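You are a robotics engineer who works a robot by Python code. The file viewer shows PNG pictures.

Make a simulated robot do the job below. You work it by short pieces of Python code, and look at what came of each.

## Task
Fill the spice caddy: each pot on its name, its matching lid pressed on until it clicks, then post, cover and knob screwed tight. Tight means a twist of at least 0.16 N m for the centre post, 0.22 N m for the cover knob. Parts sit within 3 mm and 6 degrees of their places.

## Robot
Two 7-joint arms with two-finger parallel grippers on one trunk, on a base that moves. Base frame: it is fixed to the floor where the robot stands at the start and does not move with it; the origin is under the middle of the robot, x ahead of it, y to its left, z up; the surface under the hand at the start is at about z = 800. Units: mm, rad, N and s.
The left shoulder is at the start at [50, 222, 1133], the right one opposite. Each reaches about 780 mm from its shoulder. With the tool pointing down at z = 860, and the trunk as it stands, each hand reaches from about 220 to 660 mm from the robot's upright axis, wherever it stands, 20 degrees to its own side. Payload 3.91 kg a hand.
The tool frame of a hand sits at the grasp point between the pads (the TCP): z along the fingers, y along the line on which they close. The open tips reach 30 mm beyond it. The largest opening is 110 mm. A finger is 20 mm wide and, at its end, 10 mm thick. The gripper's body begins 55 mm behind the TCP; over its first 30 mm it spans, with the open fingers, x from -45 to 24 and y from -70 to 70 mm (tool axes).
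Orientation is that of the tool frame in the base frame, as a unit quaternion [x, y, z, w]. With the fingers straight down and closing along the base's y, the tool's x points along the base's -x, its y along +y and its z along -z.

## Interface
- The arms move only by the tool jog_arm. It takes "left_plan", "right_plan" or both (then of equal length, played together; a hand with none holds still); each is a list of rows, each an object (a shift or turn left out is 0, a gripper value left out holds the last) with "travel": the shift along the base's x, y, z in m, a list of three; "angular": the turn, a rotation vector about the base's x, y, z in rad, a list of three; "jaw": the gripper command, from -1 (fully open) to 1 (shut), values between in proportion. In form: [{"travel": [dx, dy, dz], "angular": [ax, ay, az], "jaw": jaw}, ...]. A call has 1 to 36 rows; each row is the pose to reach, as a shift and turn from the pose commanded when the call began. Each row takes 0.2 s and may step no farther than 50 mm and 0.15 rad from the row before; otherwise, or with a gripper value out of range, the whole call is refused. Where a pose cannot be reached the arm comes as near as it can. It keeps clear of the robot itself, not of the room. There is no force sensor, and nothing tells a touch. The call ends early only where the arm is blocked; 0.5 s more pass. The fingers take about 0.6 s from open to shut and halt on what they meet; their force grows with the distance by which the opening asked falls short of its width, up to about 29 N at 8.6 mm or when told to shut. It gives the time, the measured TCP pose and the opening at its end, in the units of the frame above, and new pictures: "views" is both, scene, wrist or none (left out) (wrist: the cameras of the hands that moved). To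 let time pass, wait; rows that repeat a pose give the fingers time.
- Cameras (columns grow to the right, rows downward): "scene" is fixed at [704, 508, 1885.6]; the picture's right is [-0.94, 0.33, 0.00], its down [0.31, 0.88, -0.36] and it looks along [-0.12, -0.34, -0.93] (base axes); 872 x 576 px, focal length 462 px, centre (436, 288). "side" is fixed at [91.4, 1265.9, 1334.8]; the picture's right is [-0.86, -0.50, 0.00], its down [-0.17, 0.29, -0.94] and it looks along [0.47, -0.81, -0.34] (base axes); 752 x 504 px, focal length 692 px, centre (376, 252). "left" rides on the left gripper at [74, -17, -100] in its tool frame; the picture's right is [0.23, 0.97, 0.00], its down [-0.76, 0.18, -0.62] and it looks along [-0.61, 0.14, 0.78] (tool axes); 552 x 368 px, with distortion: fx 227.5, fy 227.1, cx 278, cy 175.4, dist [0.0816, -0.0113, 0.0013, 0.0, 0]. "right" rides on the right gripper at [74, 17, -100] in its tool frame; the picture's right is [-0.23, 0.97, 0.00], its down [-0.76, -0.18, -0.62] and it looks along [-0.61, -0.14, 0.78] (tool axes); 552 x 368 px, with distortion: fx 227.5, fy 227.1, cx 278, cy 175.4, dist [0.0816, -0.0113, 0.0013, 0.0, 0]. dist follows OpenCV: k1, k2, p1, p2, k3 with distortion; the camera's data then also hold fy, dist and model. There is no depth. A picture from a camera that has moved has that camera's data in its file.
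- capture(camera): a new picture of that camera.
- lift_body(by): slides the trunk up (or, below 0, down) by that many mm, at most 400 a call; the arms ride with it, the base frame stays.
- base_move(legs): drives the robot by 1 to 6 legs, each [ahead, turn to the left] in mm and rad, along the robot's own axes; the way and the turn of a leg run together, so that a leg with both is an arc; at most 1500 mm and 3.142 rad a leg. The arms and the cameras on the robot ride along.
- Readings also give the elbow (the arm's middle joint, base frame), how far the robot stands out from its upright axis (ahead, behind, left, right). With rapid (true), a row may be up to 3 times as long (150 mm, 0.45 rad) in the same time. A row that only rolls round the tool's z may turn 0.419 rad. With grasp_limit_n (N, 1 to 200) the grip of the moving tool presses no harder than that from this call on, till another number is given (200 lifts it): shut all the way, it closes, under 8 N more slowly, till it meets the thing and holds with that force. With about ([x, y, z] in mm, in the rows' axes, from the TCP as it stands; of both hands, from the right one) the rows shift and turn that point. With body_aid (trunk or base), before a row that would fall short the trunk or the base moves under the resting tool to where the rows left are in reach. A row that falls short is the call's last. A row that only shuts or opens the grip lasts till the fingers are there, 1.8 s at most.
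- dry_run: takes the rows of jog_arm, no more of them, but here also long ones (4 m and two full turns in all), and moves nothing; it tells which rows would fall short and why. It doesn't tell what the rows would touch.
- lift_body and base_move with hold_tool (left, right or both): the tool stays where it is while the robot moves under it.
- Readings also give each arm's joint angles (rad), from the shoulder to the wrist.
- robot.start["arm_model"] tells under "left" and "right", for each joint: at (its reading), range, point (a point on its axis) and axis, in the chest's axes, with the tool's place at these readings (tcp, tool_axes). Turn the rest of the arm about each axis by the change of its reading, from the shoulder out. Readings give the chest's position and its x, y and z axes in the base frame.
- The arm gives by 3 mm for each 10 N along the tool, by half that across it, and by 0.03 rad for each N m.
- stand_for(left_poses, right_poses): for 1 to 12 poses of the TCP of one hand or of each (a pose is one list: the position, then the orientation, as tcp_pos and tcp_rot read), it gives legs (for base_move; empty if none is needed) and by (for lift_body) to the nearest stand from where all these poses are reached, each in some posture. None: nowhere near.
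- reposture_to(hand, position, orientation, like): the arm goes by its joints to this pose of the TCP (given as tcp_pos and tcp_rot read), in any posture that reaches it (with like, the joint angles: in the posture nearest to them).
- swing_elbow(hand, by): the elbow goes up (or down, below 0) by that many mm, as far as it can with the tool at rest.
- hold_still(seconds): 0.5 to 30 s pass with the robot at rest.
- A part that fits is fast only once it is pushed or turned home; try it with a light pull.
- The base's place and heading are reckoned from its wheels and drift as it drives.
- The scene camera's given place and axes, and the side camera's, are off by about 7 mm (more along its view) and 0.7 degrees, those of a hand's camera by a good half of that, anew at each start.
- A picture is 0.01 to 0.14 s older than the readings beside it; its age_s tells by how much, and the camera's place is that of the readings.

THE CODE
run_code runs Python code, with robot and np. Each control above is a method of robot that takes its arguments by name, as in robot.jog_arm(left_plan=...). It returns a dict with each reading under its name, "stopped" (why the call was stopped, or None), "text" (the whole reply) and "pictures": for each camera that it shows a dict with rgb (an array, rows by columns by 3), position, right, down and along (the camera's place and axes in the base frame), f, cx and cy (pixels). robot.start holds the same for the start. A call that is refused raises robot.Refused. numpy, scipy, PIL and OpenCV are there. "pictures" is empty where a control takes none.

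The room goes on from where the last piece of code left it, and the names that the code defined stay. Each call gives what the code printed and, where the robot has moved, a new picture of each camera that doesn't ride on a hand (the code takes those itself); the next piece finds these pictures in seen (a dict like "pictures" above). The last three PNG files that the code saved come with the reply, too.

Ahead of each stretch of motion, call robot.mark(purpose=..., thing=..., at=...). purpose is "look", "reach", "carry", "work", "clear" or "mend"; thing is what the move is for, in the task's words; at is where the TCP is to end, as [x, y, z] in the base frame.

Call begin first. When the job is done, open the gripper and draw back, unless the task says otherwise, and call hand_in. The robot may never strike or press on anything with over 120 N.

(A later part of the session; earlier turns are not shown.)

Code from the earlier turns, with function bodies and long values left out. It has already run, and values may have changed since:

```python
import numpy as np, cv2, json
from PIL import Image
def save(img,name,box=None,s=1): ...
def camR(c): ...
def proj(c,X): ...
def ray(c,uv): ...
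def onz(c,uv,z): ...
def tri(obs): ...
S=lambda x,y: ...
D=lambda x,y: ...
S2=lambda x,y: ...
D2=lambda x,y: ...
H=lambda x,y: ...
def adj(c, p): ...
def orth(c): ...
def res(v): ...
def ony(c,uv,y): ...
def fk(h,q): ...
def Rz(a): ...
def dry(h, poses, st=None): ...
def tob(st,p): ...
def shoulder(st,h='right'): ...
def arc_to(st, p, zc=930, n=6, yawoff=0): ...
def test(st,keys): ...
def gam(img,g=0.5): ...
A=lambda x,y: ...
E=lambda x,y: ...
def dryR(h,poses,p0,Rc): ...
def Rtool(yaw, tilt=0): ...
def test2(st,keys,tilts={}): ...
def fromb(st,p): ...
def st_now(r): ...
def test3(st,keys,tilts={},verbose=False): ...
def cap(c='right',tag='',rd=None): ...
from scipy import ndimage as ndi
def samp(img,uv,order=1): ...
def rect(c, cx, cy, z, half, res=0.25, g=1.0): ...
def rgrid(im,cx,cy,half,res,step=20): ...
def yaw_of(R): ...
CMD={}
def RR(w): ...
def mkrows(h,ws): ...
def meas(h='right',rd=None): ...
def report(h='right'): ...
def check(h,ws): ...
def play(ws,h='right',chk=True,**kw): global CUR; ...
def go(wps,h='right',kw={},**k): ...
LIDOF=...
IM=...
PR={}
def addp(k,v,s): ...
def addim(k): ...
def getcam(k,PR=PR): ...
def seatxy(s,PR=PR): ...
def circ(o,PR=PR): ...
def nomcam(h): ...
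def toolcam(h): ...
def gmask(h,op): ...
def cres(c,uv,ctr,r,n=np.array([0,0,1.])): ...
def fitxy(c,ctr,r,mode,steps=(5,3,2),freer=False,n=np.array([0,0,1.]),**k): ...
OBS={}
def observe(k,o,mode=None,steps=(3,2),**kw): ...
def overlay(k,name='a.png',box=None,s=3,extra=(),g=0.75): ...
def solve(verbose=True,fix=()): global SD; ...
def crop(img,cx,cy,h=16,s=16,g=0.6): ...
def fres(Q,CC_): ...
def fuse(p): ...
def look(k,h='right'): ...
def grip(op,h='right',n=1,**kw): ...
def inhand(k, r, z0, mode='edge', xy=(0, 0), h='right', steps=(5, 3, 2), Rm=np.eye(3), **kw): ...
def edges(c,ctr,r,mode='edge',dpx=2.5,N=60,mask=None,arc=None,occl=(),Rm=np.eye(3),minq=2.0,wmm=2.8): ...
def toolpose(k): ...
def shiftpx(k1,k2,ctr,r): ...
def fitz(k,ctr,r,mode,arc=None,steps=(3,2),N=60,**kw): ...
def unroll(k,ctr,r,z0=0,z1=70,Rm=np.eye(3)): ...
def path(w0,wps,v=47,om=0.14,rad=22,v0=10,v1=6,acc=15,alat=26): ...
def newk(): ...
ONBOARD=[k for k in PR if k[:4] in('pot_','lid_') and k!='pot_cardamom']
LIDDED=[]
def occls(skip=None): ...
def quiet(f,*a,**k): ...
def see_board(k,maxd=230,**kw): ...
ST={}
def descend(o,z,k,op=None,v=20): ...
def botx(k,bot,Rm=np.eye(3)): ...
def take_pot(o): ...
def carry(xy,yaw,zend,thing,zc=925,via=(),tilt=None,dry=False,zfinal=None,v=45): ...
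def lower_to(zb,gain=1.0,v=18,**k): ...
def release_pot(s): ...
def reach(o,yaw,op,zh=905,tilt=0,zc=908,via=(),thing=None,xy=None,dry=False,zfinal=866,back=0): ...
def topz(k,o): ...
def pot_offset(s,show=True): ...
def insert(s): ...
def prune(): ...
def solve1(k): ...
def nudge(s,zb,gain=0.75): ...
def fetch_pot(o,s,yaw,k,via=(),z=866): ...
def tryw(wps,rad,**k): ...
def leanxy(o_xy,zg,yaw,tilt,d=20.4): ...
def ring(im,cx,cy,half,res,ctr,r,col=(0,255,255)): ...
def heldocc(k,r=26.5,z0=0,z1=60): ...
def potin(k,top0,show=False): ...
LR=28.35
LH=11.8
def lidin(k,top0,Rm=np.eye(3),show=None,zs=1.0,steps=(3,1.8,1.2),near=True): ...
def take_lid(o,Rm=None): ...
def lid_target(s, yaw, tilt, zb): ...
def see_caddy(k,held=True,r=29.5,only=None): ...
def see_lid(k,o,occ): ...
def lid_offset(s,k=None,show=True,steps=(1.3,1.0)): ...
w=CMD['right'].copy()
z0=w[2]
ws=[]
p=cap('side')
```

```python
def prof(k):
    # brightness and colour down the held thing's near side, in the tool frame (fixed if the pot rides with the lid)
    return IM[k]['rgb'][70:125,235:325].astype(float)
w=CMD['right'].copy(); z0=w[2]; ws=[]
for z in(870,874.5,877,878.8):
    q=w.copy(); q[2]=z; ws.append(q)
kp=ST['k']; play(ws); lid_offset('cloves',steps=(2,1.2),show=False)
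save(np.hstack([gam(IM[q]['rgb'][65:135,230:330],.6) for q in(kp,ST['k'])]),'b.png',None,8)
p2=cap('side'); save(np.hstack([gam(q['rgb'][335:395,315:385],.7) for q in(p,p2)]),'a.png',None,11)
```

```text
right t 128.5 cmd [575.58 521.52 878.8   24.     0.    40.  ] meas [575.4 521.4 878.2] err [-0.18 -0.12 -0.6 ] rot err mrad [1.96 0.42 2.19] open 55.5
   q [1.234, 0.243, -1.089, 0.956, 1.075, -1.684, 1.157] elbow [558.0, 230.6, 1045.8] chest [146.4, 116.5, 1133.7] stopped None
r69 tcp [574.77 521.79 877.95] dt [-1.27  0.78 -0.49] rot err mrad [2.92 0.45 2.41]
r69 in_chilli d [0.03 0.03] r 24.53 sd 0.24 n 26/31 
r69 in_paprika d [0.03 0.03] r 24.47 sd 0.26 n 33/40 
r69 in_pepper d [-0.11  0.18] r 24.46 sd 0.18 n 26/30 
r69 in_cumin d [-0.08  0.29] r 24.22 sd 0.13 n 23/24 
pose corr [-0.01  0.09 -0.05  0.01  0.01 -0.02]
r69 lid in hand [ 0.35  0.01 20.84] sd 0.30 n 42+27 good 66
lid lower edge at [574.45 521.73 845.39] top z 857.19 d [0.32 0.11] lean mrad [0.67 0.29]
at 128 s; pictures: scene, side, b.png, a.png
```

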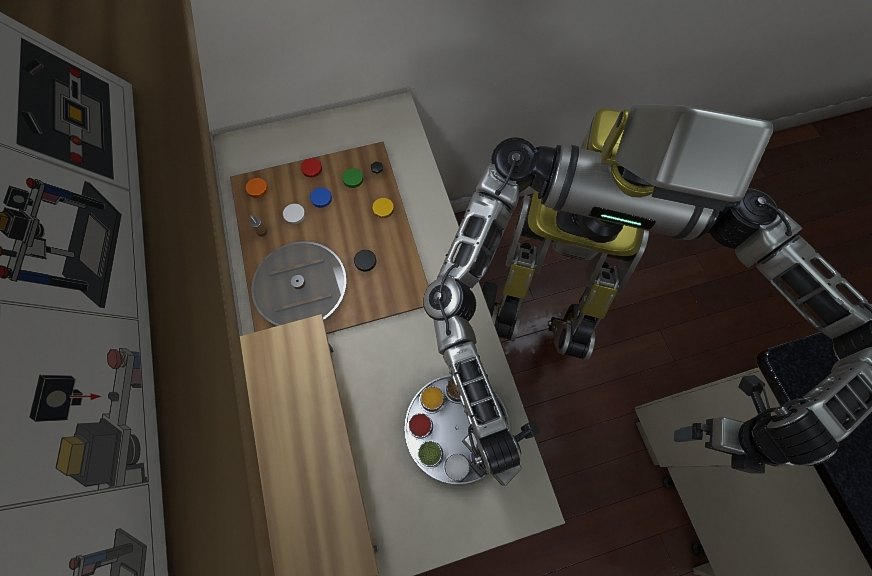

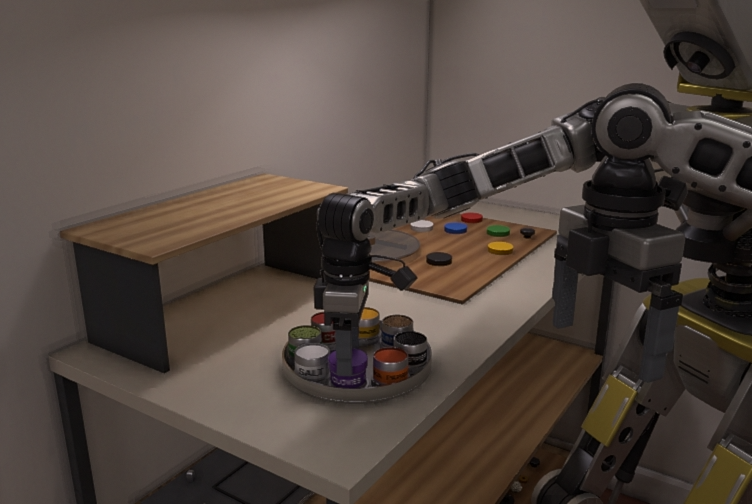

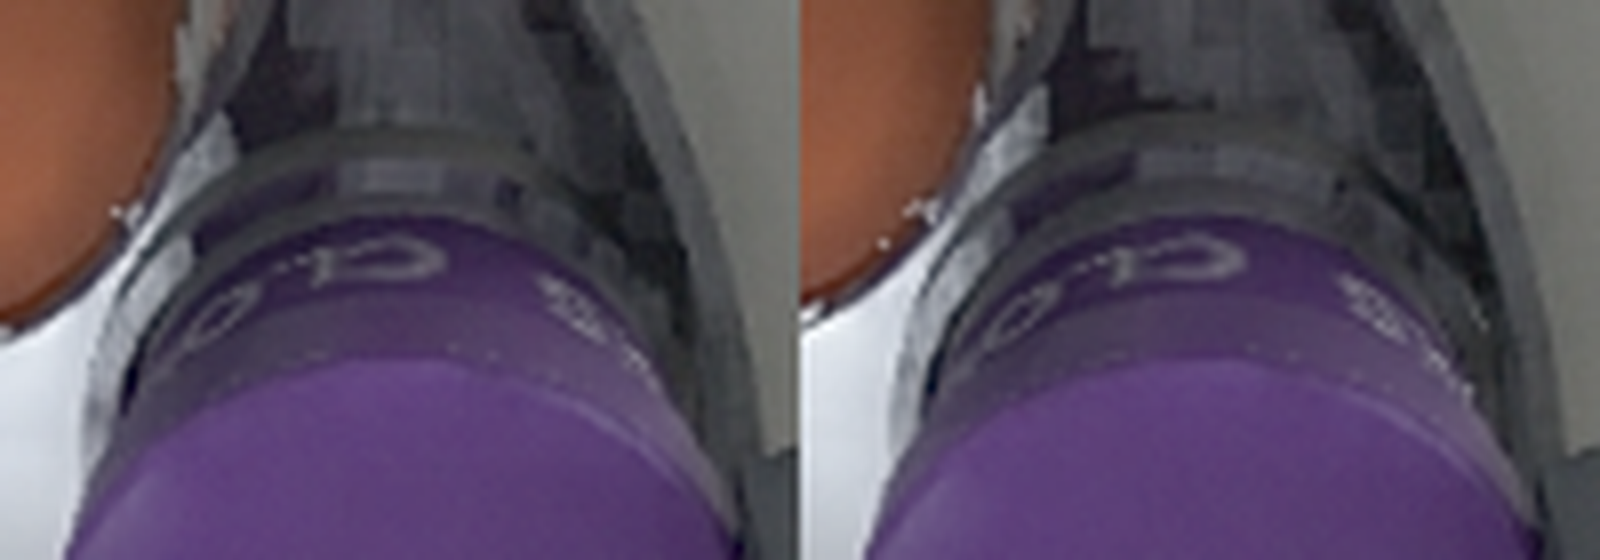

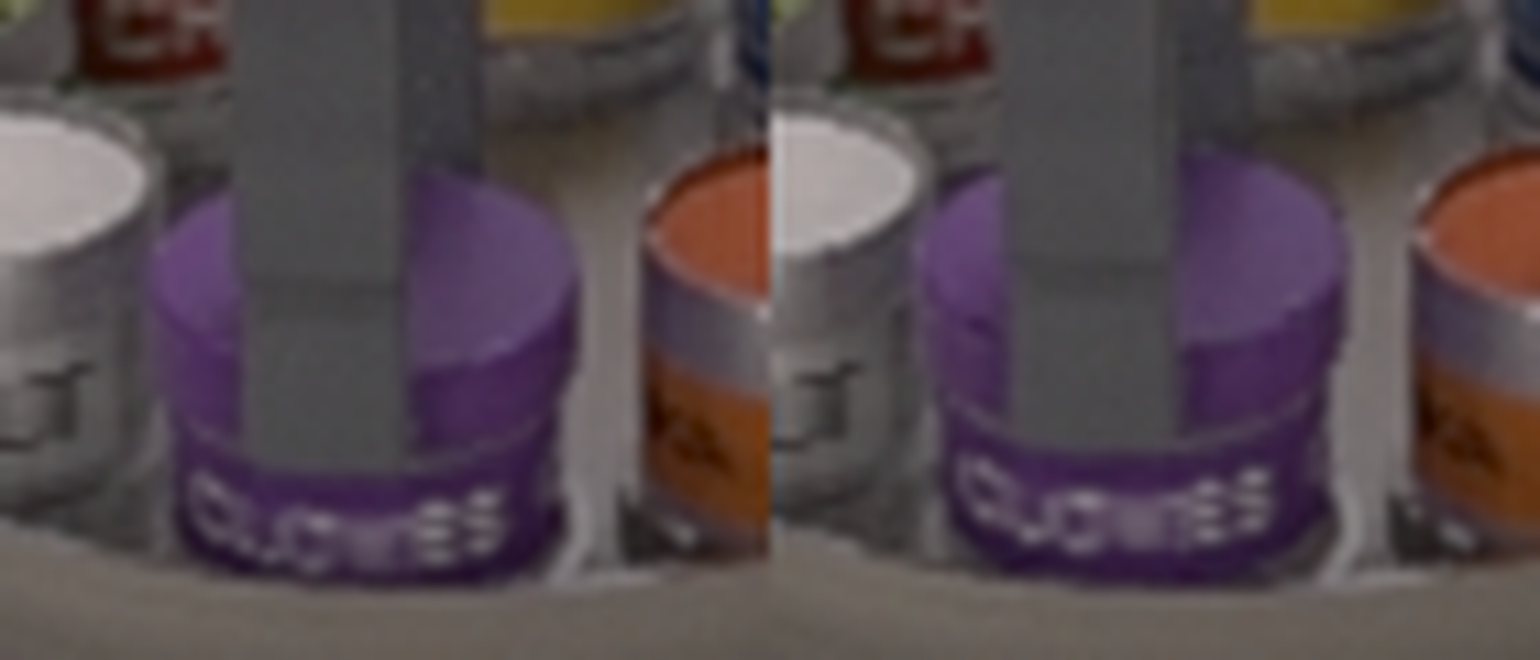

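```python
_circ=circ
def circ(o,PR=PR):
    if o.startswith('on_'): return np.r_[PR[o],PR['ogeo'][0]],LR,[o,'ogeo']
    return _circ(o,PR)
addp('ogeo',[853.7],[1.5])
def see_lid(k,o,occ):
    c=getcam(k); ctr=circ(o)[0]; az=np.degrees(np.arctan2(*(ctr[:2]-c['position'][:2])[::-1]))
    f=quiet(observe,k,o,steps=(2.2,1.5),occl=occ,minq=3,arc=(az-88,az+88),N=40)
    if f is not None:
        bad=(f['n']<16 or f['sd']>0.4 or abs(f['r']-LR)>0.5 or f['n']<0.75*f['nall'])
        print(k,o,'d',f['ctr'][:2]-ctr[:2],'r %.2f sd %.2f n %d/%d'%(f['r'],f['sd'],f['n'],f['nall']),'DROPPED' if bad else '')
        if bad: OBS.pop((k,o))
    return f
def set_back(s):
    w=CMD['right'].copy(); w[2]-=ST['B'][2]+LH-853.9; mid=w.copy(); mid[2]+=1.2
    robot.mark(purpose='clear',thing=LIDOF[s]+' lid ('+s+')',at=[float(w[0]),float(w[1]),908.])
    o=w.copy(); o[5]=68; play([mid,w,w,o],chk=False)
    k=newk(); look(k); LIDDED.append(s); t,Rt=toolpose(k); addp('on_'+s,PR['in_'+s],1.0); ST['last']=ST['top'].copy()
    see_caddy(k,held=False); solve(['ogeo','on_'+s]); t,Rt=toolpose(k)
    top=lidin(k,ST['top'],ST['Rm'],steps=(2,1.2)); W=t+Rt@top; print('lid top after release',W,'off seat',W[:2]-seatxy(s))
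def reach_lid(o,yaw,via=(),tilt=0,zh=872,dry=False,xy=None):
    w=CMD['right']; tgt=np.r_[PR[o][:2]+[.5,-.3] if xy is None else xy,zh]; s_=[q for q in LIDOF if LIDOF[q]==o[4:]][0]
    V=[np.array(q,float) for q in via]+[tgt]; L=[w[:2]]+[q[:2] for q in V]; s=np.cumsum([np.linalg.norm(L[i+1]-L[i]) for i in range(len(L)-1)]); s/=s[-1]
    wps=[[w[0],w[1],910,*w[3:]]]+[[*q,w[3]+(yaw-w[3])*f,w[4]+(tilt-w[4])*f,70] for q,f in zip(V,s)]
    ws=path(w,wps,rad=[14]+[150]*len(via)+[20],acc=12,v1=4)
    if dry: print(len(ws),check('right',ws[:36])); return ws
    robot.mark(purpose='reach',thing=o[4:]+' lid ('+s_+')',at=[float(tgt[0]),float(tgt[1]),843.])
    play(ws); k=newk(); look(k); see_board(k); solve(False); t,Rt=toolpose(k)
    print('part in tool frame',Rt.T@(circ(o)[0]-t),'seen' if (k,o) in OBS else 'NOT SEEN'); overlay(k,'b.png',(0,0,552,240),2); return k
set_back('cloves')
k=reach_lid('lid_black',24,via=[(625,290,908)])
```

```text
right t 129.5 cmd [575.58 521.52 875.51  24.     0.    68.  ] meas [575.3 521.3 874.7] err [-0.28 -0.22 -0.81] rot err mrad [1.96 0.42 2.19] open 67.8
   q [1.229, 0.243, -1.091, 0.955, 1.072, -1.679, 1.155] elbow [558.7, 234.3, 1040.8] chest [146.3, 116.5, 1133.8] stopped None
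r70 tcp [575.22 521.62 875.11] dt [-0.15  0.64  0.82] rot err mrad [1.09 1.25 3.04]
r70 in_chilli d [0.04 0.14] r 24.52 sd 0.21 n 20/26 
r70 on_cloves d [ 0.11 -0.29] r 28.06 sd 0.29 n 39/39 
r70 in_paprika d [0.29 0.02] r 24.41 sd 0.24 n 39/39 
r70 in_pepper d [0.17 0.17] r 24.47 sd 0.19 n 24/27 
r70 in_cumin d [0.31 0.49] r 24.11 sd 0.13 n 21/26 
pose corr [ 0.12  0.05 -0.49  0.01  0.03  0.02]
ogeo [852.87] +- [0.73]
on_cloves [575.17 521.73] +- [0.58 0.22]
r70 lid in hand [ 0.54  0.1  21.24] sd 0.37 n 69+28 good 96
lid top after release [574.41 521.59 854.  ] off seat [0.37 0.13]
right t 133.3 cmd [691.12 -19.12 872.    24.     0.    70.  ] meas [689.9 -19.5 871.7] err [-1.22 -0.38 -0.3 ] rot err mrad [ 4.33 -1.12  2.19] open 69.5
   q [0.7, 2.1, -1.349, 2.021, 1.735, -0.899, 0.468] elbow [530.5, -185.2, 1240.3] chest [146.3, 116.5, 1134.1] stopped None
r71 tcp [690.51 -19.47 872.14] dt [1.21 0.06 0.87] rot err mrad [ 2.67 -3.13  1.13]
r71 lid_black d [-0.51  0.23] r 28.20 sd 0.18 n 52/58 
part in tool frame [ 0.41  0.95 49.94] seen
at 133 s; pictures: scene, side, b.png
```

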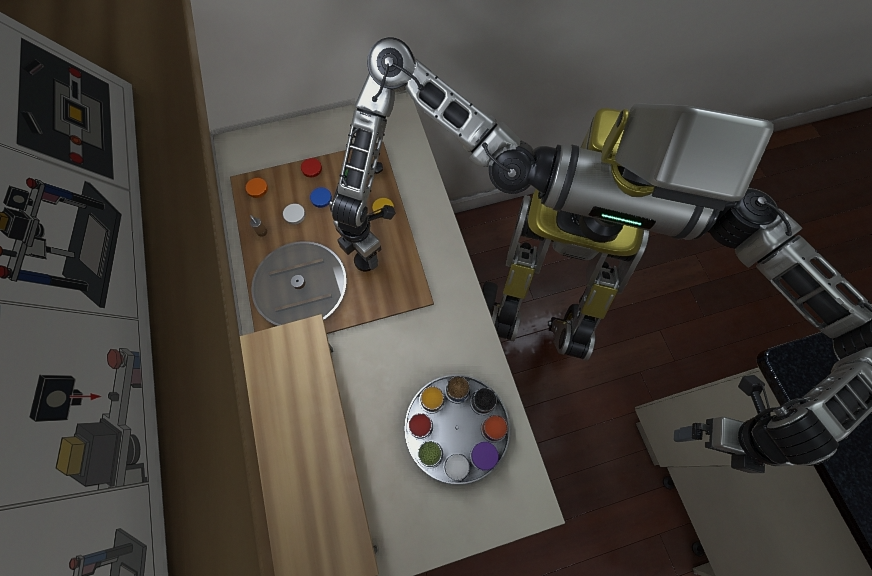

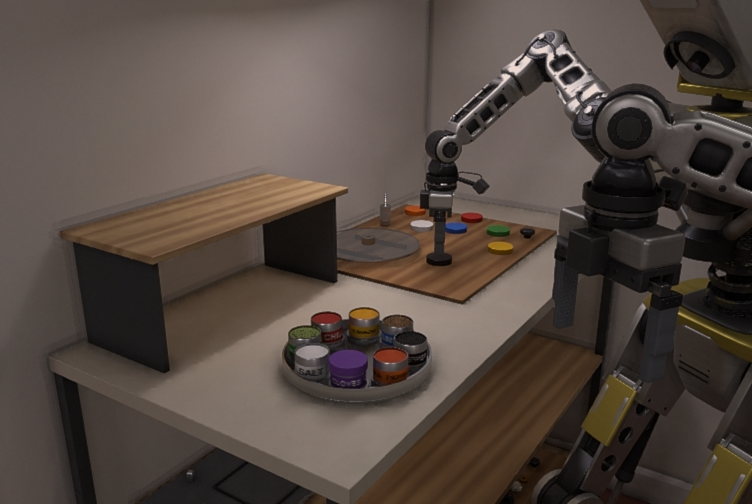

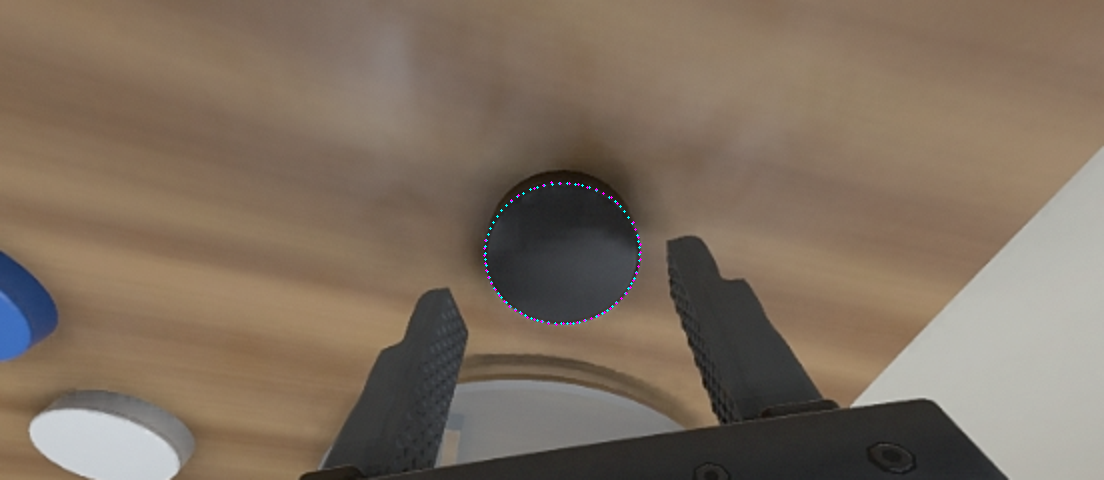

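```python
addp('ogeo',[853.5],[0.4]); addp('on_cloves',[574.41,521.59],0.3)
def set_back(s):
    w=CMD['right'].copy(); w[2]-=ST['B'][2]+LH-854.0; mid=w.copy(); mid[2]+=1.2
    robot.mark(purpose='clear',thing=LIDOF[s]+' lid ('+s+')',at=[float(w[0]),float(w[1]),908.])
    o=w.copy(); o[5]=68; play([mid,w,w,o],chk=False)
    k=newk(); look(k); see_caddy(k,held=True); t,Rt=toolpose(k)
    top=lidin(k,ST['top'],ST['Rm'],steps=(2,1.2),show='c.png'); W=t+Rt@top; print('lid top after release',W,'off seat',W[:2]-seatxy(s))
    LIDDED.append(s); OBS.pop((k,'in_'+s),None); addp('on_'+s,W[:2],0.35); see_lid(k,'on_'+s,[]); solve(['ogeo','on_'+s])
def fetch_lid(o,s,yaw,k,via,tilt=0,dry=False):
    if o in ONBOARD:
        k=descend(o,843,k,op=68); t,Rt=toolpose(k); assert np.abs((Rt.T@(circ(o)[0]-t))[:2]).max()<2.6
        take_lid(o)
    we=lid_target(s,yaw,tilt,872); w=CMD['right']
    V=[np.array(q,float) for q in via]+[we[:3]]; L=[w[:2]]+[q[:2] for q in V]; f=np.cumsum([np.linalg.norm(L[i+1]-L[i]) for i in range(len(L)-1)]); f/=f[-1]
    wps=[[w[0],w[1],872,*w[3:]]]+[[*q,w[3]+(yaw-w[3])*g,w[4],40] for q,g in zip(V,f)]
    ws=path(w,wps,rad=[14]+[130]*len(via)+[20],acc=12,v1=4,v=45)
    if dry: print(len(ws),check('right',ws[:36])); return
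    robot.mark(purpose='carry',thing=o[4:]+' lid ('+s+')',at=[float(we[0]),float(we[1]),875.])
    play(ws); lid_offset(s,show=False,steps=(2,1.2)); print('own pot seen' if (ST['k'],'in_'+s) in OBS else 'own pot not seen'); overlay(ST['k'],'a.png',(100,0,460,230),3,extra=[circ('in_'+s)[:2]])
    lower_to(854.5,gain=0.6); lid_offset(s)
fetch_lid('lid_black','pepper',110,k,[(590,250,908)])
```

```text
right t 134.4 cmd [690.54 -18.5  843.    24.     0.    68.  ] meas [690.3 -17.9 842.5] err [-0.24  0.6  -0.5 ] rot err mrad [ 2.37 -1.54  2.19] open 68.0
   q [0.672, 2.032, -1.398, 1.995, 1.676, -0.827, 0.511] elbow [544.6, -178.7, 1224.9] chest [146.3, 116.5, 1134.1] stopped None
r72 tcp [689.94 -17.89 843.03] dt [-0.73  0.01  1.06] rot err mrad [ 0.99 -1.96  2.78]
r72 lid_black d [-0.51 -0.21] r 28.16 sd 0.17 n 44/51 
part in tool frame [ 0.61 -0.93 20.89]
right t 134.9 cmd [690.54 -18.5  843.    24.     0.    40.  ] meas [690.2 -17.9 842.4] err [-0.34  0.6  -0.6 ] rot err mrad [ 2.37 -1.54  2.19] open 55.5
   q [0.672, 2.03, -1.398, 1.995, 1.674, -0.827, 0.513] elbow [544.6, -178.7, 1224.9] chest [146.3, 116.5, 1134.1] stopped None
r73 tcp [689.83 -17.89 842.88] dt [-0.73  0.02  0.96] rot err mrad [ 0.96 -1.96  2.98]
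pose corr [0. 0. 0. 0. 0. 0.]
expected [-0.17 -1.11 21.11]
r73 lid in hand [ 0.77  0.13 20.12] sd 0.13 n 42+39 good 81
right t 138.4 cmd [531. 412. 903. 110.   0.  40.] meas [529.6 412.1 904.6] err [-1.4  0.1  1.6] rot err mrad [-1.64  1.15  3.56] open 55.5
   q [1.145, 0.599, -1.124, 1.688, 1.241, -1.796, 0.024] elbow [616.0, 141.5, 1037.8] chest [144.4, 116.9, 1134.9] stopped None
r74 tcp [529.57 412.15 904.12] dt [-0.07  0.11 -0.96] rot err mrad [-0.82  0.54  4.47]
r74 in_chilli d [-0.57  1.66] r 24.55 sd 0.25 n 43/48 
r74 in_cardamom d [-0.93  1.35] r 25.23 sd 0.28 n 42/56 DROPPED
r74 in_paprika d [-0.66  0.62] r 24.86 sd 0.37 n 32/34 
r74 in_pepper d [-1.28  0.29] r 24.50 sd 0.30 n 12/12 DROPPED
r74 in_cumin d [-0.55  1.04] r 24.39 sd 0.13 n 47/50 
pose corr [-0.4  -0.85 -0.69  0.03 -0.04  0.07]
r74 lid in hand [ 0.94  0.18 19.9 ] sd 0.25 n 40+33 good 73
lid lower edge at [530.32 410.06 872.4 ] top z 884.20 d [0.89 1.83] lean mrad [ 0.05 -3.37]
own pot not seen
right t 139.3 cmd [531.53 413.1  885.1  110.     0.    40.  ] meas [531.6 413.2 884.3] err [ 0.07  0.1  -0.8 ] rot err mrad [-1.64  1.15  0.77] open 55.5
   q [1.114, 0.597, -1.141, 1.67, 1.21, -1.756, 0.01] elbow [617.0, 141.2, 1031.1] chest [144.5, 116.7, 1134.9] stopped None
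r75 tcp [531.31 413.45 884.35] dt [-0.57  0.5   0.09] rot err mrad [-0.23  1.15  1.04]
r75 in_chilli d [ 0.1  -0.97] r 24.54 sd 0.28 n 30/35 
r75 in_cardamom d [ 0.46 -1.07] r 24.93 sd 0.30 n 43/55 
r75 in_paprika d [ 1.02 -0.84] r 24.80 sd 0.25 n 22/31 
r75 in_cumin d [ 0.18 -0.61] r 24.36 sd 0.11 n 47/47 
pose corr [ 0.18  0.66  0.12  0.03  0.08 -0.05]
r75 lid in hand [ 0.77  0.1  20.13] sd 0.27 n 40+37 good 77
lid lower edge at [531.02 413.14 852.7 ] top z 864.50 d [ 0.19 -1.25] lean mrad [-0.83 -2.77]
at 139 s; pictures: scene, side, b.png, a.png, c.png
```

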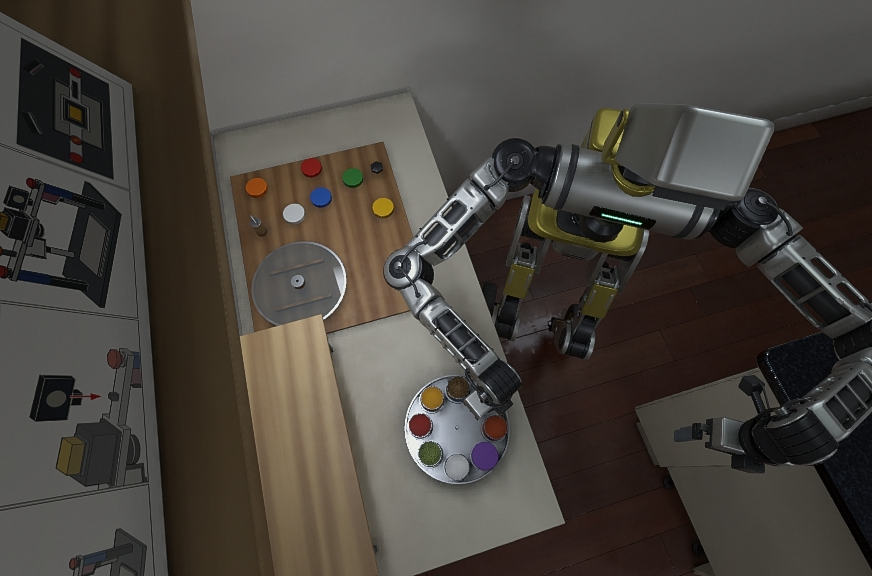

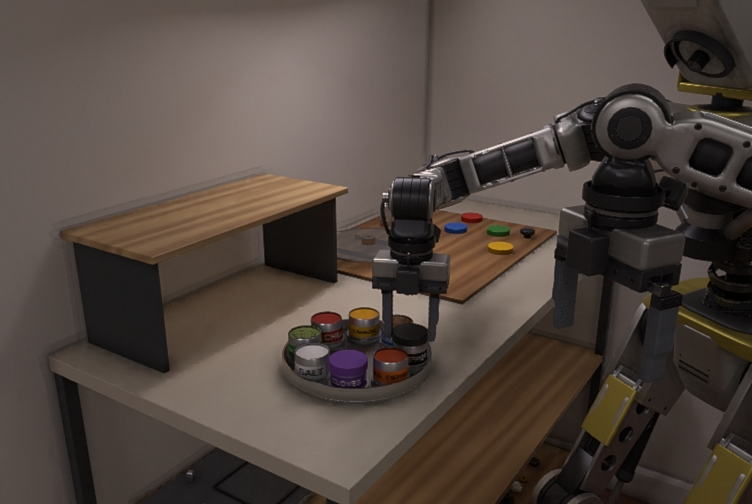

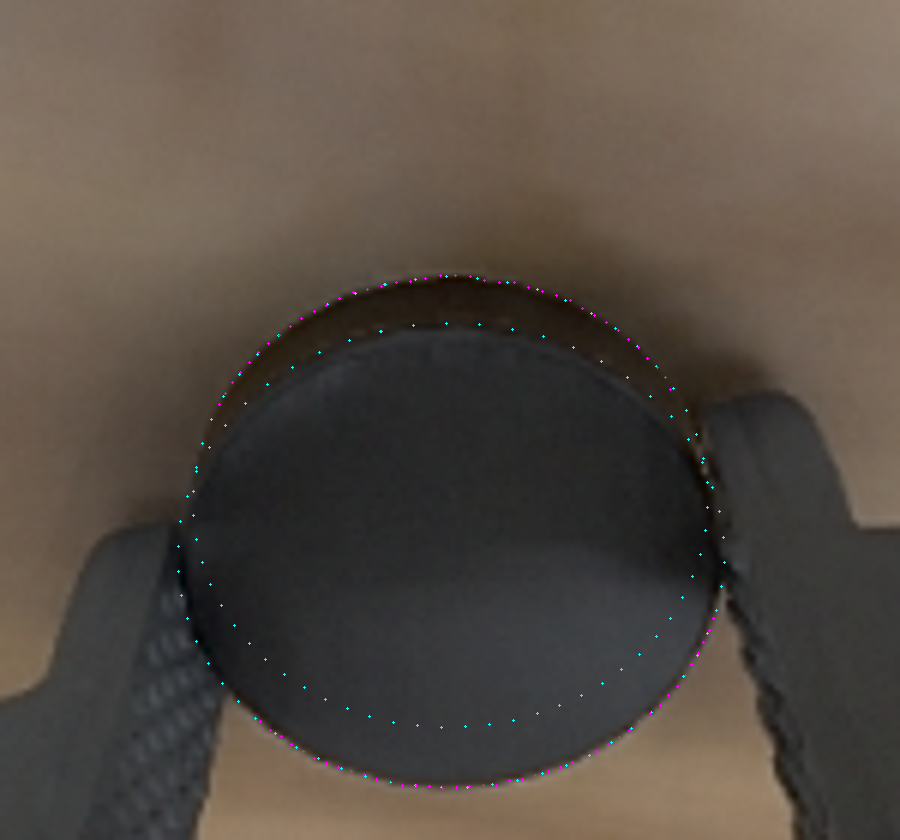

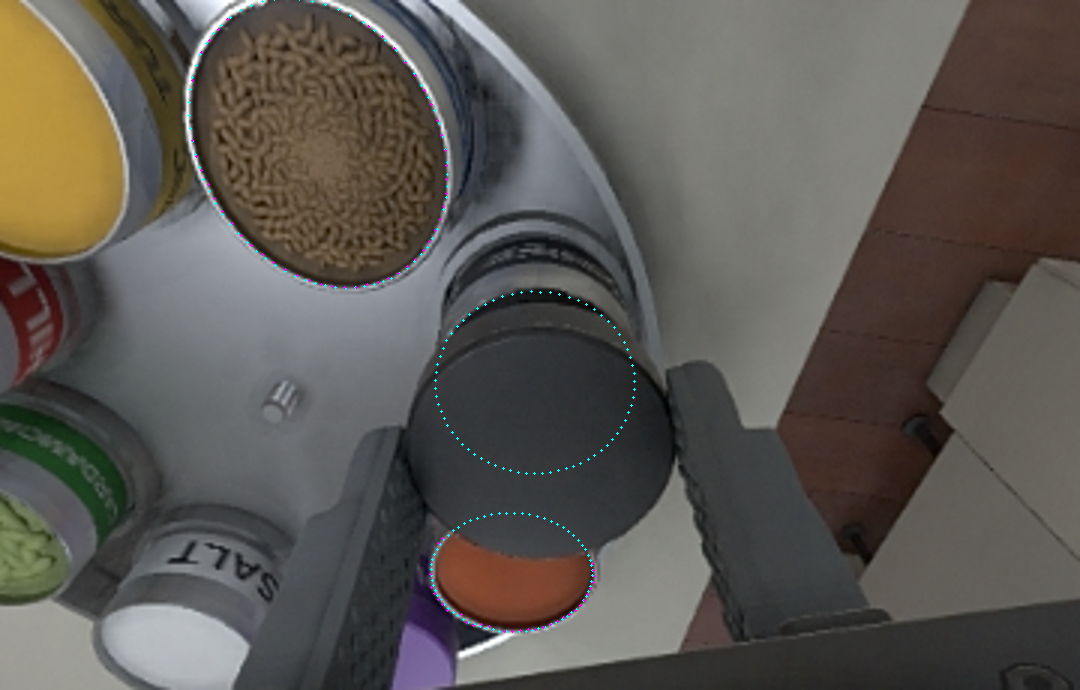

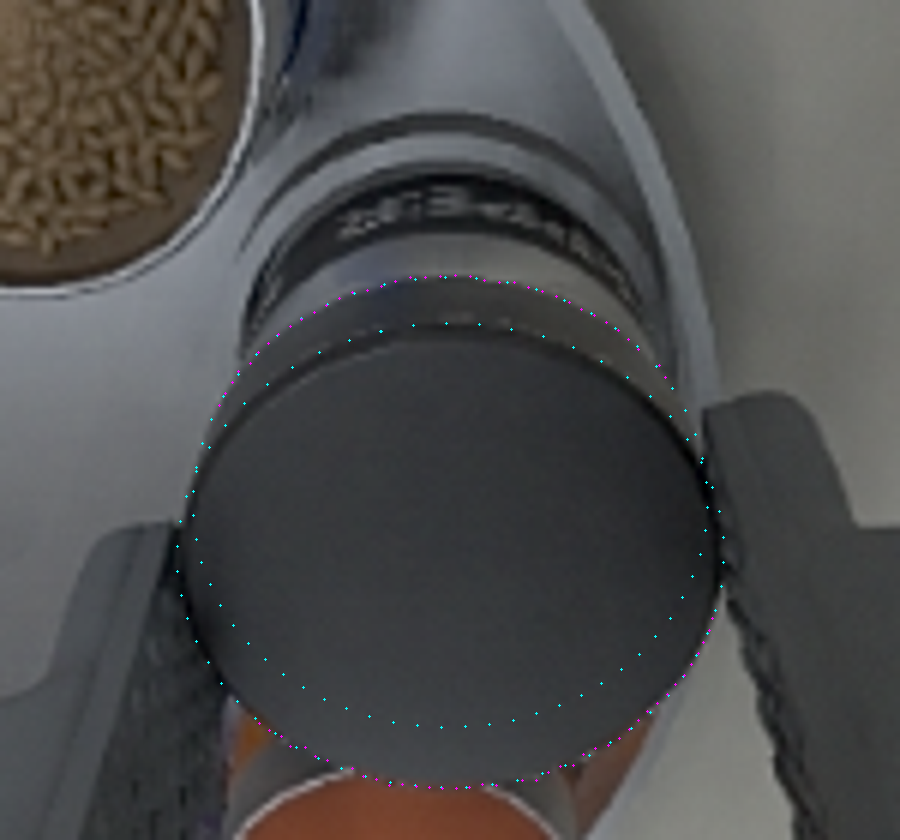

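```python
def label_shift(k1,k2):
    tc=toolcam('right'); n=ST['Rm'][:,2]; m=np.zeros((368,552),np.uint8); a=np.radians(np.linspace(-35,60,30))
    arc=lambda dz:proj(tc,ST['top']+n*dz+np.c_[25.6*np.cos(a),25.6*np.sin(a),0*a]@ST['Rm'].T)
    cv2.fillPoly(m,[np.round(np.vstack([arc(24),arc(37)[::-1]])).astype(np.int32)],255)
    g=lambda k:(lambda x:x-cv2.GaussianBlur(x,(0,0),3))(cv2.cvtColor(IM[k]['rgb'],cv2.COLOR_RGB2GRAY).astype(np.float32))
    a_,b_=g(k1),g(k2); ys,xs=np.nonzero(m); best=None
    for dy in np.arange(-3,3.01,.1):
        for dx in np.arange(-1.5,1.51,.25):
            v=ndi.map_coordinates(b_,[ys+dy,xs+dx],order=1); c=np.corrcoef(a_[ys,xs],v)[0,1]
            if best is None or c>best[0]: best=(c,dx,dy)
    return np.round(best,2)
def put_lid(s,gain=0.72):
    w=CMD['right'].copy(); w[:2]+=gain*ST['d']; z0=w[2]; gap=ST['B'][2]-PR['igeo'][0]; tot=ST['B'][2]+LH-854.0+1.0
    robot.mark(purpose='work',thing=LIDOF[s]+' lid ('+s+')',at=[float(w[0]),float(w[1]),float(z0-tot)])
    at=lambda e:np.r_[w[:2],z0-e,w[3:]]
    play([at(max(0,gap-2.5)),at(gap+1),at((gap+1+tot)/2),at(tot)]); lid_offset(s,steps=(2,1.2))
    if ST['B'][2]+LH>857: print('NOT DOWN'); return False
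    play([at(tot+3),at(tot+6),at(tot+8),at(tot+8)],chk=False); lid_offset(s,steps=(2,1.2),show=False); kp=ST['k']; s1=cap('side'); zp=ST['B'][2]
    play([at(tot+3),at(tot-1.5),at(tot-4),at(tot-5.6)],chk=False); lid_offset(s,steps=(2,1.2),show=False); s2=cap('side')
    sh=label_shift(kp,ST['k']); rise=ST['B'][2]-zp; print('lid rose %.1f mm; label shift in the hand view (corr, dx, dy px)'%rise,sh)
    u=proj(getcam('side0'),np.r_[PR['in_'+s],840])[0].astype(int)
    A_=np.hstack([gam(IM[q]['rgb'][45:135,230:330],.6) for q in(kp,ST['k'])]); B_=np.hstack([gam(q['rgb'][u[1]-22:u[1]+23,u[0]-25:u[0]+25],.7) for q in(s1,s2)])
    save(np.vstack([np.array(Image.fromarray(A_).resize((1200,540),Image.BICUBIC)),np.array(Image.fromarray(B_).resize((1200,540),Image.BICUBIC))]),'a.png')
    return rise>2 and abs(sh[2])<0.5 and sh[0]>0.6
ok=put_lid('pepper'); print(ok)
```

```text
right t 140.4 cmd [531.67 412.2  873.6  110.     0.    40.  ] meas [530.3 413.7 875.1] err [-1.37  1.5   1.5 ] rot err mrad [-2.29 -3.28 -0.87] open 55.5
   q [1.096, 0.597, -1.15, 1.667, 1.192, -1.738, 0.009] elbow [614.5, 139.8, 1023.1] chest [144.5, 116.5, 1135.0] stopped None
r76 tcp [529.73 412.93 875.18] dt [-1.14 -1.54  0.16] rot err mrad [-1.56 -2.87  1.97]
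r76 in_chilli d [-1.2  -0.43] r 24.47 sd 0.36 n 27/29 
r76 in_cardamom d [-0.75 -0.59] r 25.00 sd 0.39 n 48/56 
r76 in_paprika d [-0.44 -1.83] r 24.39 sd 0.36 n 26/33 
r76 in_cumin d [-0.89 -0.29] r 24.35 sd 0.13 n 48/50 
pose corr [-0.85  0.57 -0.39  0.01  0.07  0.06]
r76 lid in hand [ 0.96  0.11 19.88] sd 0.28 n 41+34 good 75
lid lower edge at [530.69 412.18 844.16] top z 855.96 d [ 0.52 -0.29] lean mrad [ 2.14 -3.91]
right t 141.2 cmd [531.67 412.2  865.6  110.     0.    40.  ] meas [531.5 414.2 873.4] err [-0.17  2.    7.8 ] rot err mrad [ 3.28 -2.29  1.92] open 55.5
   q [1.091, 0.599, -1.148, 1.665, 1.187, -1.733, 0.005] elbow [612.6, 140.8, 1025.7] chest [145.2, 116.0, 1135.2] stopped None
r77 tcp [531.29 413.26 874.14] dt [-0.42 -1.89  1.49] rot err mrad [ 2.83 -2.77  0.25]
r77 in_chilli d [0.58 0.59] r 24.50 sd 0.31 n 27/29 
r77 in_cardamom d [1.04 0.67] r 25.06 sd 0.41 n 48/56 DROPPED
r77 in_paprika d [ 0.97 -0.24] r 24.47 sd 0.43 n 31/35 
r77 in_cumin d [0.46 0.72] r 24.47 sd 0.12 n 49/52 
pose corr [ 0.62 -0.27 -0.71 -0.01  0.05  0.03]
r77 lid in hand [ 2.35  0.16 18.42] sd 0.37 n 40+29 good 67
lid lower edge at [531.35 410.34 844.31] top z 856.11 d [-0.14  1.55] lean mrad [2.54 0.84]
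right t 142.3 cmd [531.67 412.2  879.2  110.     0.    40.  ] meas [531.4 412.9 878.2] err [-0.27  0.7  -1.  ] rot err mrad [-6.72 -2.62 -0.87] open 55.5
   q [1.101, 0.595, -1.147, 1.669, 1.196, -1.751, 0.012] elbow [612.5, 139.0, 1026.3] chest [146.5, 115.6, 1134.4] stopped None
r78 tcp [530.89 412.99 878.58] dt [-1.01  0.17  0.75] rot err mrad [-4.39 -2.01  1.82]
r78 in_chilli d [0.8  0.28] r 24.52 sd 0.37 n 29/32 
r78 in_cardamom d [1.41 0.73] r 25.17 sd 0.37 n 47/53 DROPPED
r78 in_paprika d [ 0.46 -0.18] r 24.54 sd 0.36 n 29/34 
r78 in_cumin d [0.32 0.17] r 24.56 sd 0.12 n 47/50 
pose corr [ 0.22 -0.12  0.15 -0.01  0.04  0.03]
r78 lid in hand [ 2.37  0.22 18.32] sd 0.39 n 41+30 good 70
lid lower edge at [531.23 410.51 848.29] top z 860.09 d [-0.02  1.38] lean mrad [ 1.85 -6.33]
lid rose 4.0 mm; label shift in the hand view (corr, dx, dy px) [0.99 0.   0.  ]
True
at 142 s; pictures: scene, side, c.png, a.png
```

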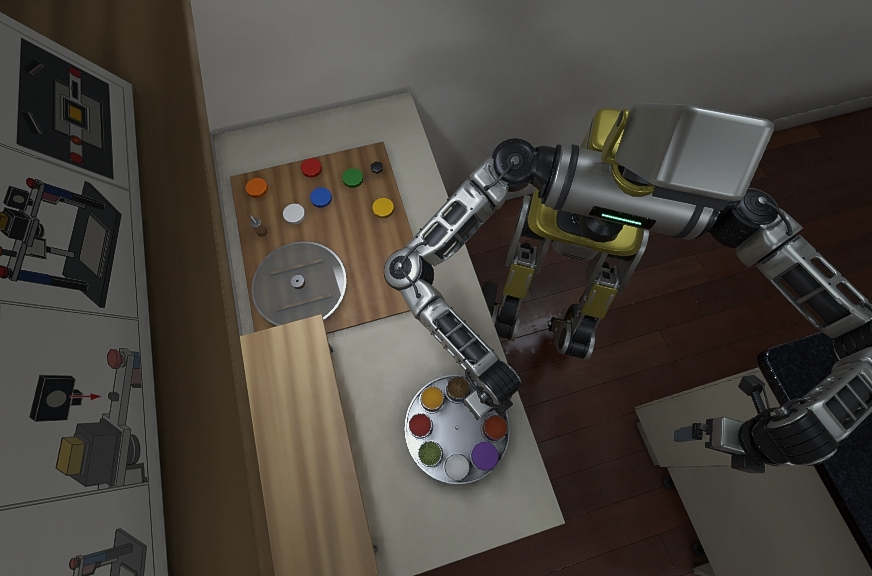

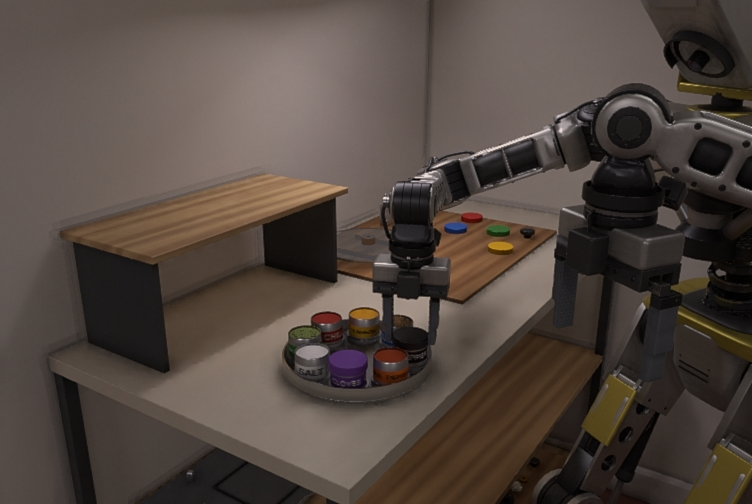

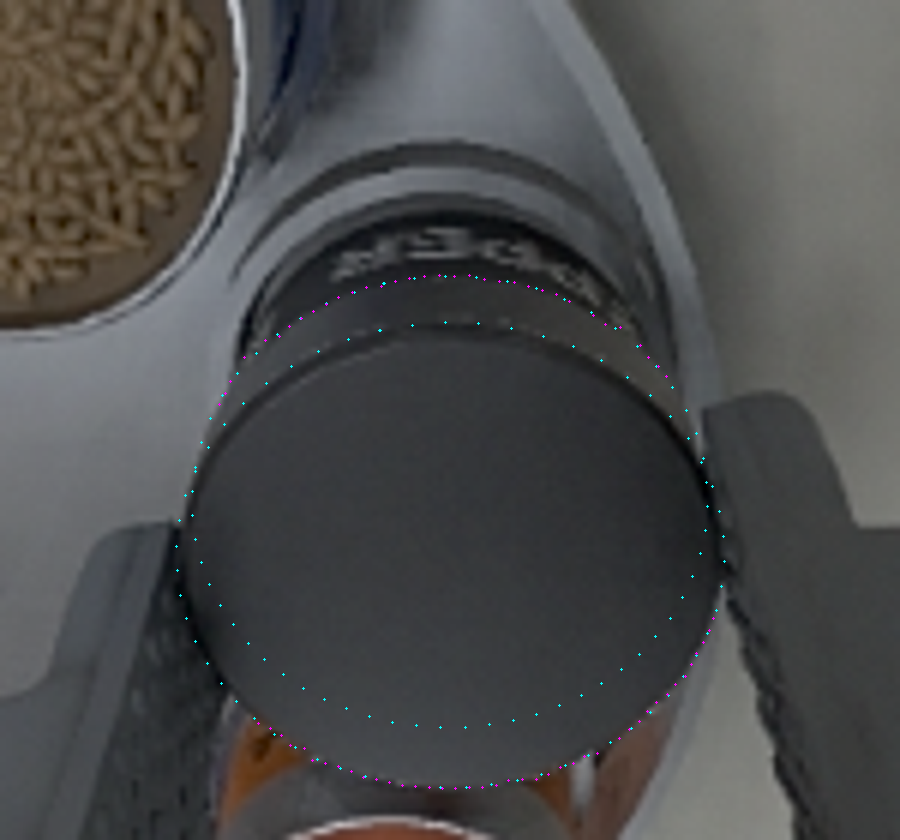

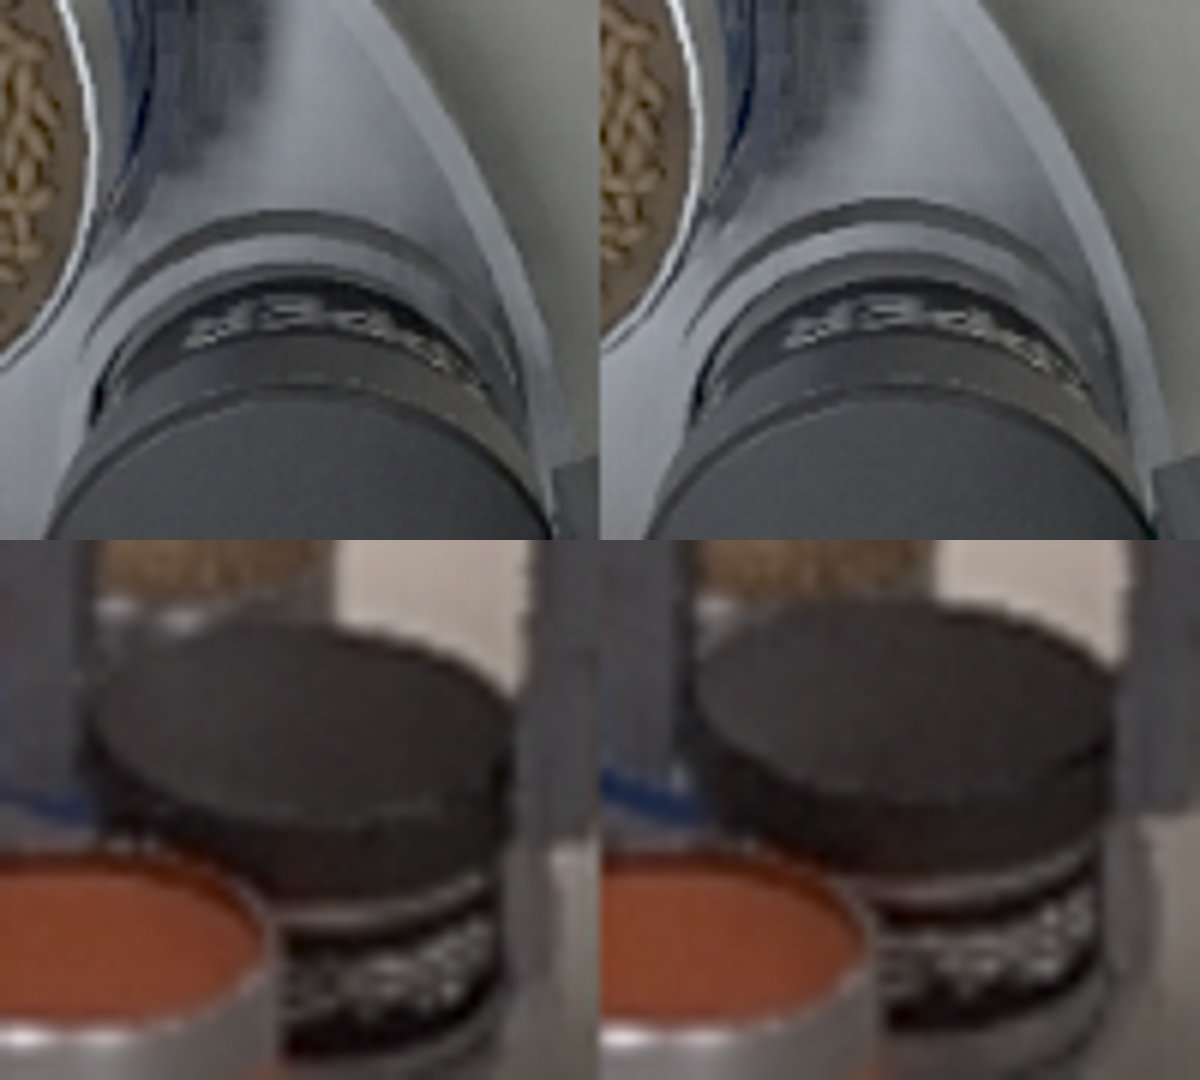

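```python
def farshift(k):
    c=dict(toolcam('right'),rgb=IM[k]['rgb']); n=ST['Rm'][:,2]; m=gmask('right',IM[k]['op'])
    u=edges(c,ST['top']+n*.5,LR,'edge',dpx=2.0,N=70,mask=m,Rm=ST['Rm'],arc=(110,270)); e=cres(c,u,ST['top']+n*.5,LR,n) if len(u) else np.array([9.]); return float(np.median(e)),len(u)
def lid_offset(s,k=None,show=True,steps=(1.3,1.0),refit=False):
    if k is None: k=newk(); look(k); see_caddy(k)
    t,Rt=toolpose(k); top=lidin(k,ST['top'],ST['Rm'],'c.png' if show else None,steps=(1.3,1.0))
    if refit and np.linalg.norm(top-ST['top'])<1.2: ST['top']=(ST['top']+top)/2
    fs=farshift(k); top=ST['top']
    B=t+Rt@(top+ST['Rm'][:,2]*LH); d=PR['in_'+s]-B[:2]
    print('lid lower edge at',B,'top z %.2f'%(B[2]+LH),'d',d,'lean mrad',1000*(Rt@ST['Rm'][:,2])[:2],'far edge moved px %.2f n %d'%fs,'SLIPPED?' if abs(fs[0])>.7 else ''); ST.update(k=k,B=B,d=d); return d
def set_back(s):
    w=CMD['right'].copy(); w[2]-=ST['B'][2]+LH-854.0; mid=w.copy(); mid[2]+=1.2
    robot.mark(purpose='clear',thing=LIDOF[s]+' lid ('+s+')',at=[float(w[0]),float(w[1]),908.])
    o=w.copy(); o[5]=68; play([mid,w,w,o],chk=False)
    k=newk(); look(k); LIDDED.append(s); addp('on_'+s,ST['B'][:2],0.6); see_caddy(k,held=False); solve(['ogeo','on_'+s]); print('off seat',PR['on_'+s]-seatxy(s))
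def fetch_lid(o,s,yaw,k,via,tilt=0,dry=False):
    if o in ONBOARD:
        k=descend(o,843,k,op=68); t,Rt=toolpose(k); assert np.abs((Rt.T@(circ(o)[0]-t))[:2]).max()<2.6
        take_lid(o)
    we=lid_target(s,yaw,tilt,872); w=CMD['right']
    V=[np.array(q,float) for q in via]+[we[:3]]; L=[w[:2]]+[q[:2] for q in V]; f=np.cumsum([np.linalg.norm(L[i+1]-L[i]) for i in range(len(L)-1)]); f/=f[-1]
    wps=[[w[0],w[1],868,*w[3:]]]+[[*q,w[3]+(yaw-w[3])*g,w[4],40] for q,g in zip(V,f)]
    ws=path(w,wps,rad=[12]+[130]*len(via)+[20],acc=12,v1=4,v=45)
    if dry: print(len(ws),check('right',ws[:36])); return
    robot.mark(purpose='carry',thing=o[4:]+' lid ('+s+')',at=[float(we[0]),float(we[1]),875.])
    play(ws); lid_offset(s,show=False,refit=True); overlay(ST['k'],'a.png',(100,0,460,230),3,extra=[circ('in_'+s)[:2]])
    lower_to(854.8,gain=0.55); lid_offset(s)
lid_offset('pepper',ST['k'],False); set_back('pepper')
for via in ([(600,270,905),(690,-20,880)],[(600,270,905)]):
    reach_lid('lid_yellow',10,via=via,dry=True)
k=reach_lid('lid_yellow',10,via=[(600,270,905),(690,-20,880)],zh=868)
```

```text
r78 lid in hand [ 0.95  0.16 19.88] sd 0.34 n 41+22 good 63
lid lower edge at [530.76 412.03 846.48] top z 858.28 d [ 0.45 -0.14] lean mrad [ 1.85 -6.33] far edge moved px -0.00 n 58 
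right t 143.5 cmd [531.67 412.2  874.92 110.     0.    68.  ] meas [529.2 413.4 876. ] err [-2.47  1.2   1.08] rot err mrad [-3.93 -2.13 -0.87] open 67.8
   q [1.094, 0.593, -1.15, 1.669, 1.189, -1.742, 0.012] elbow [613.0, 141.3, 1025.7] chest [146.3, 115.6, 1134.4] stopped None
r79 tcp [529.8  413.44 875.47] dt [ 1.19  0.08 -1.07] rot err mrad [-3.29 -2.23  2.07]
r79 in_chilli d [1.21 0.15] r 24.50 sd 0.30 n 25/29 
r79 in_cardamom d [1.58 0.36] r 25.05 sd 0.40 n 47/53 DROPPED
r79 in_paprika d [ 0.89 -0.32] r 24.51 sd 0.43 n 28/37 
r79 on_pepper d [ 1.26 -0.12] r 28.35 sd 0.32 n 31/31 
r79 in_cumin d [0.79 0.07] r 24.58 sd 0.12 n 46/49 
pose corr [ 0.74  0.07  0.03 -0.02  0.06  0.03]
ogeo [853.45] +- [0.33]
on_pepper [531.17 411.95] +- [0.19 0.29]
off seat [-0.99  0.03]
19 every row is in reach
18 every row is in reach
right t 147.7 cmd [ 602.16 -154.79  868.     10.      0.     70.  ] meas [ 600.7 -155.5  867.6] err [-1.46 -0.71 -0.4 ] rot err mrad [ 2.17 -1.82  3.71] open 69.8
   q [0.838, 2.485, -1.82, 2.136, 1.794, -0.684, 0.26] elbow [421.6, -217.4, 1279.7] chest [145.3, 117.3, 1131.9] stopped None
r80 tcp [ 601.22 -155.05  867.93] dt [1.03 0.9  0.67] rot err mrad [ 5.17 -2.45  5.37]
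r80 lid_green d [-0.46  0.43] r 28.09 sd 0.28 n 38/39 
r80 lid_yellow d [-0.36  0.23] r 28.02 sd 0.25 n 58/60 
part in tool frame [-0.03  0.54 46.16] seen
at 148 s; pictures: scene, side, b.png
```

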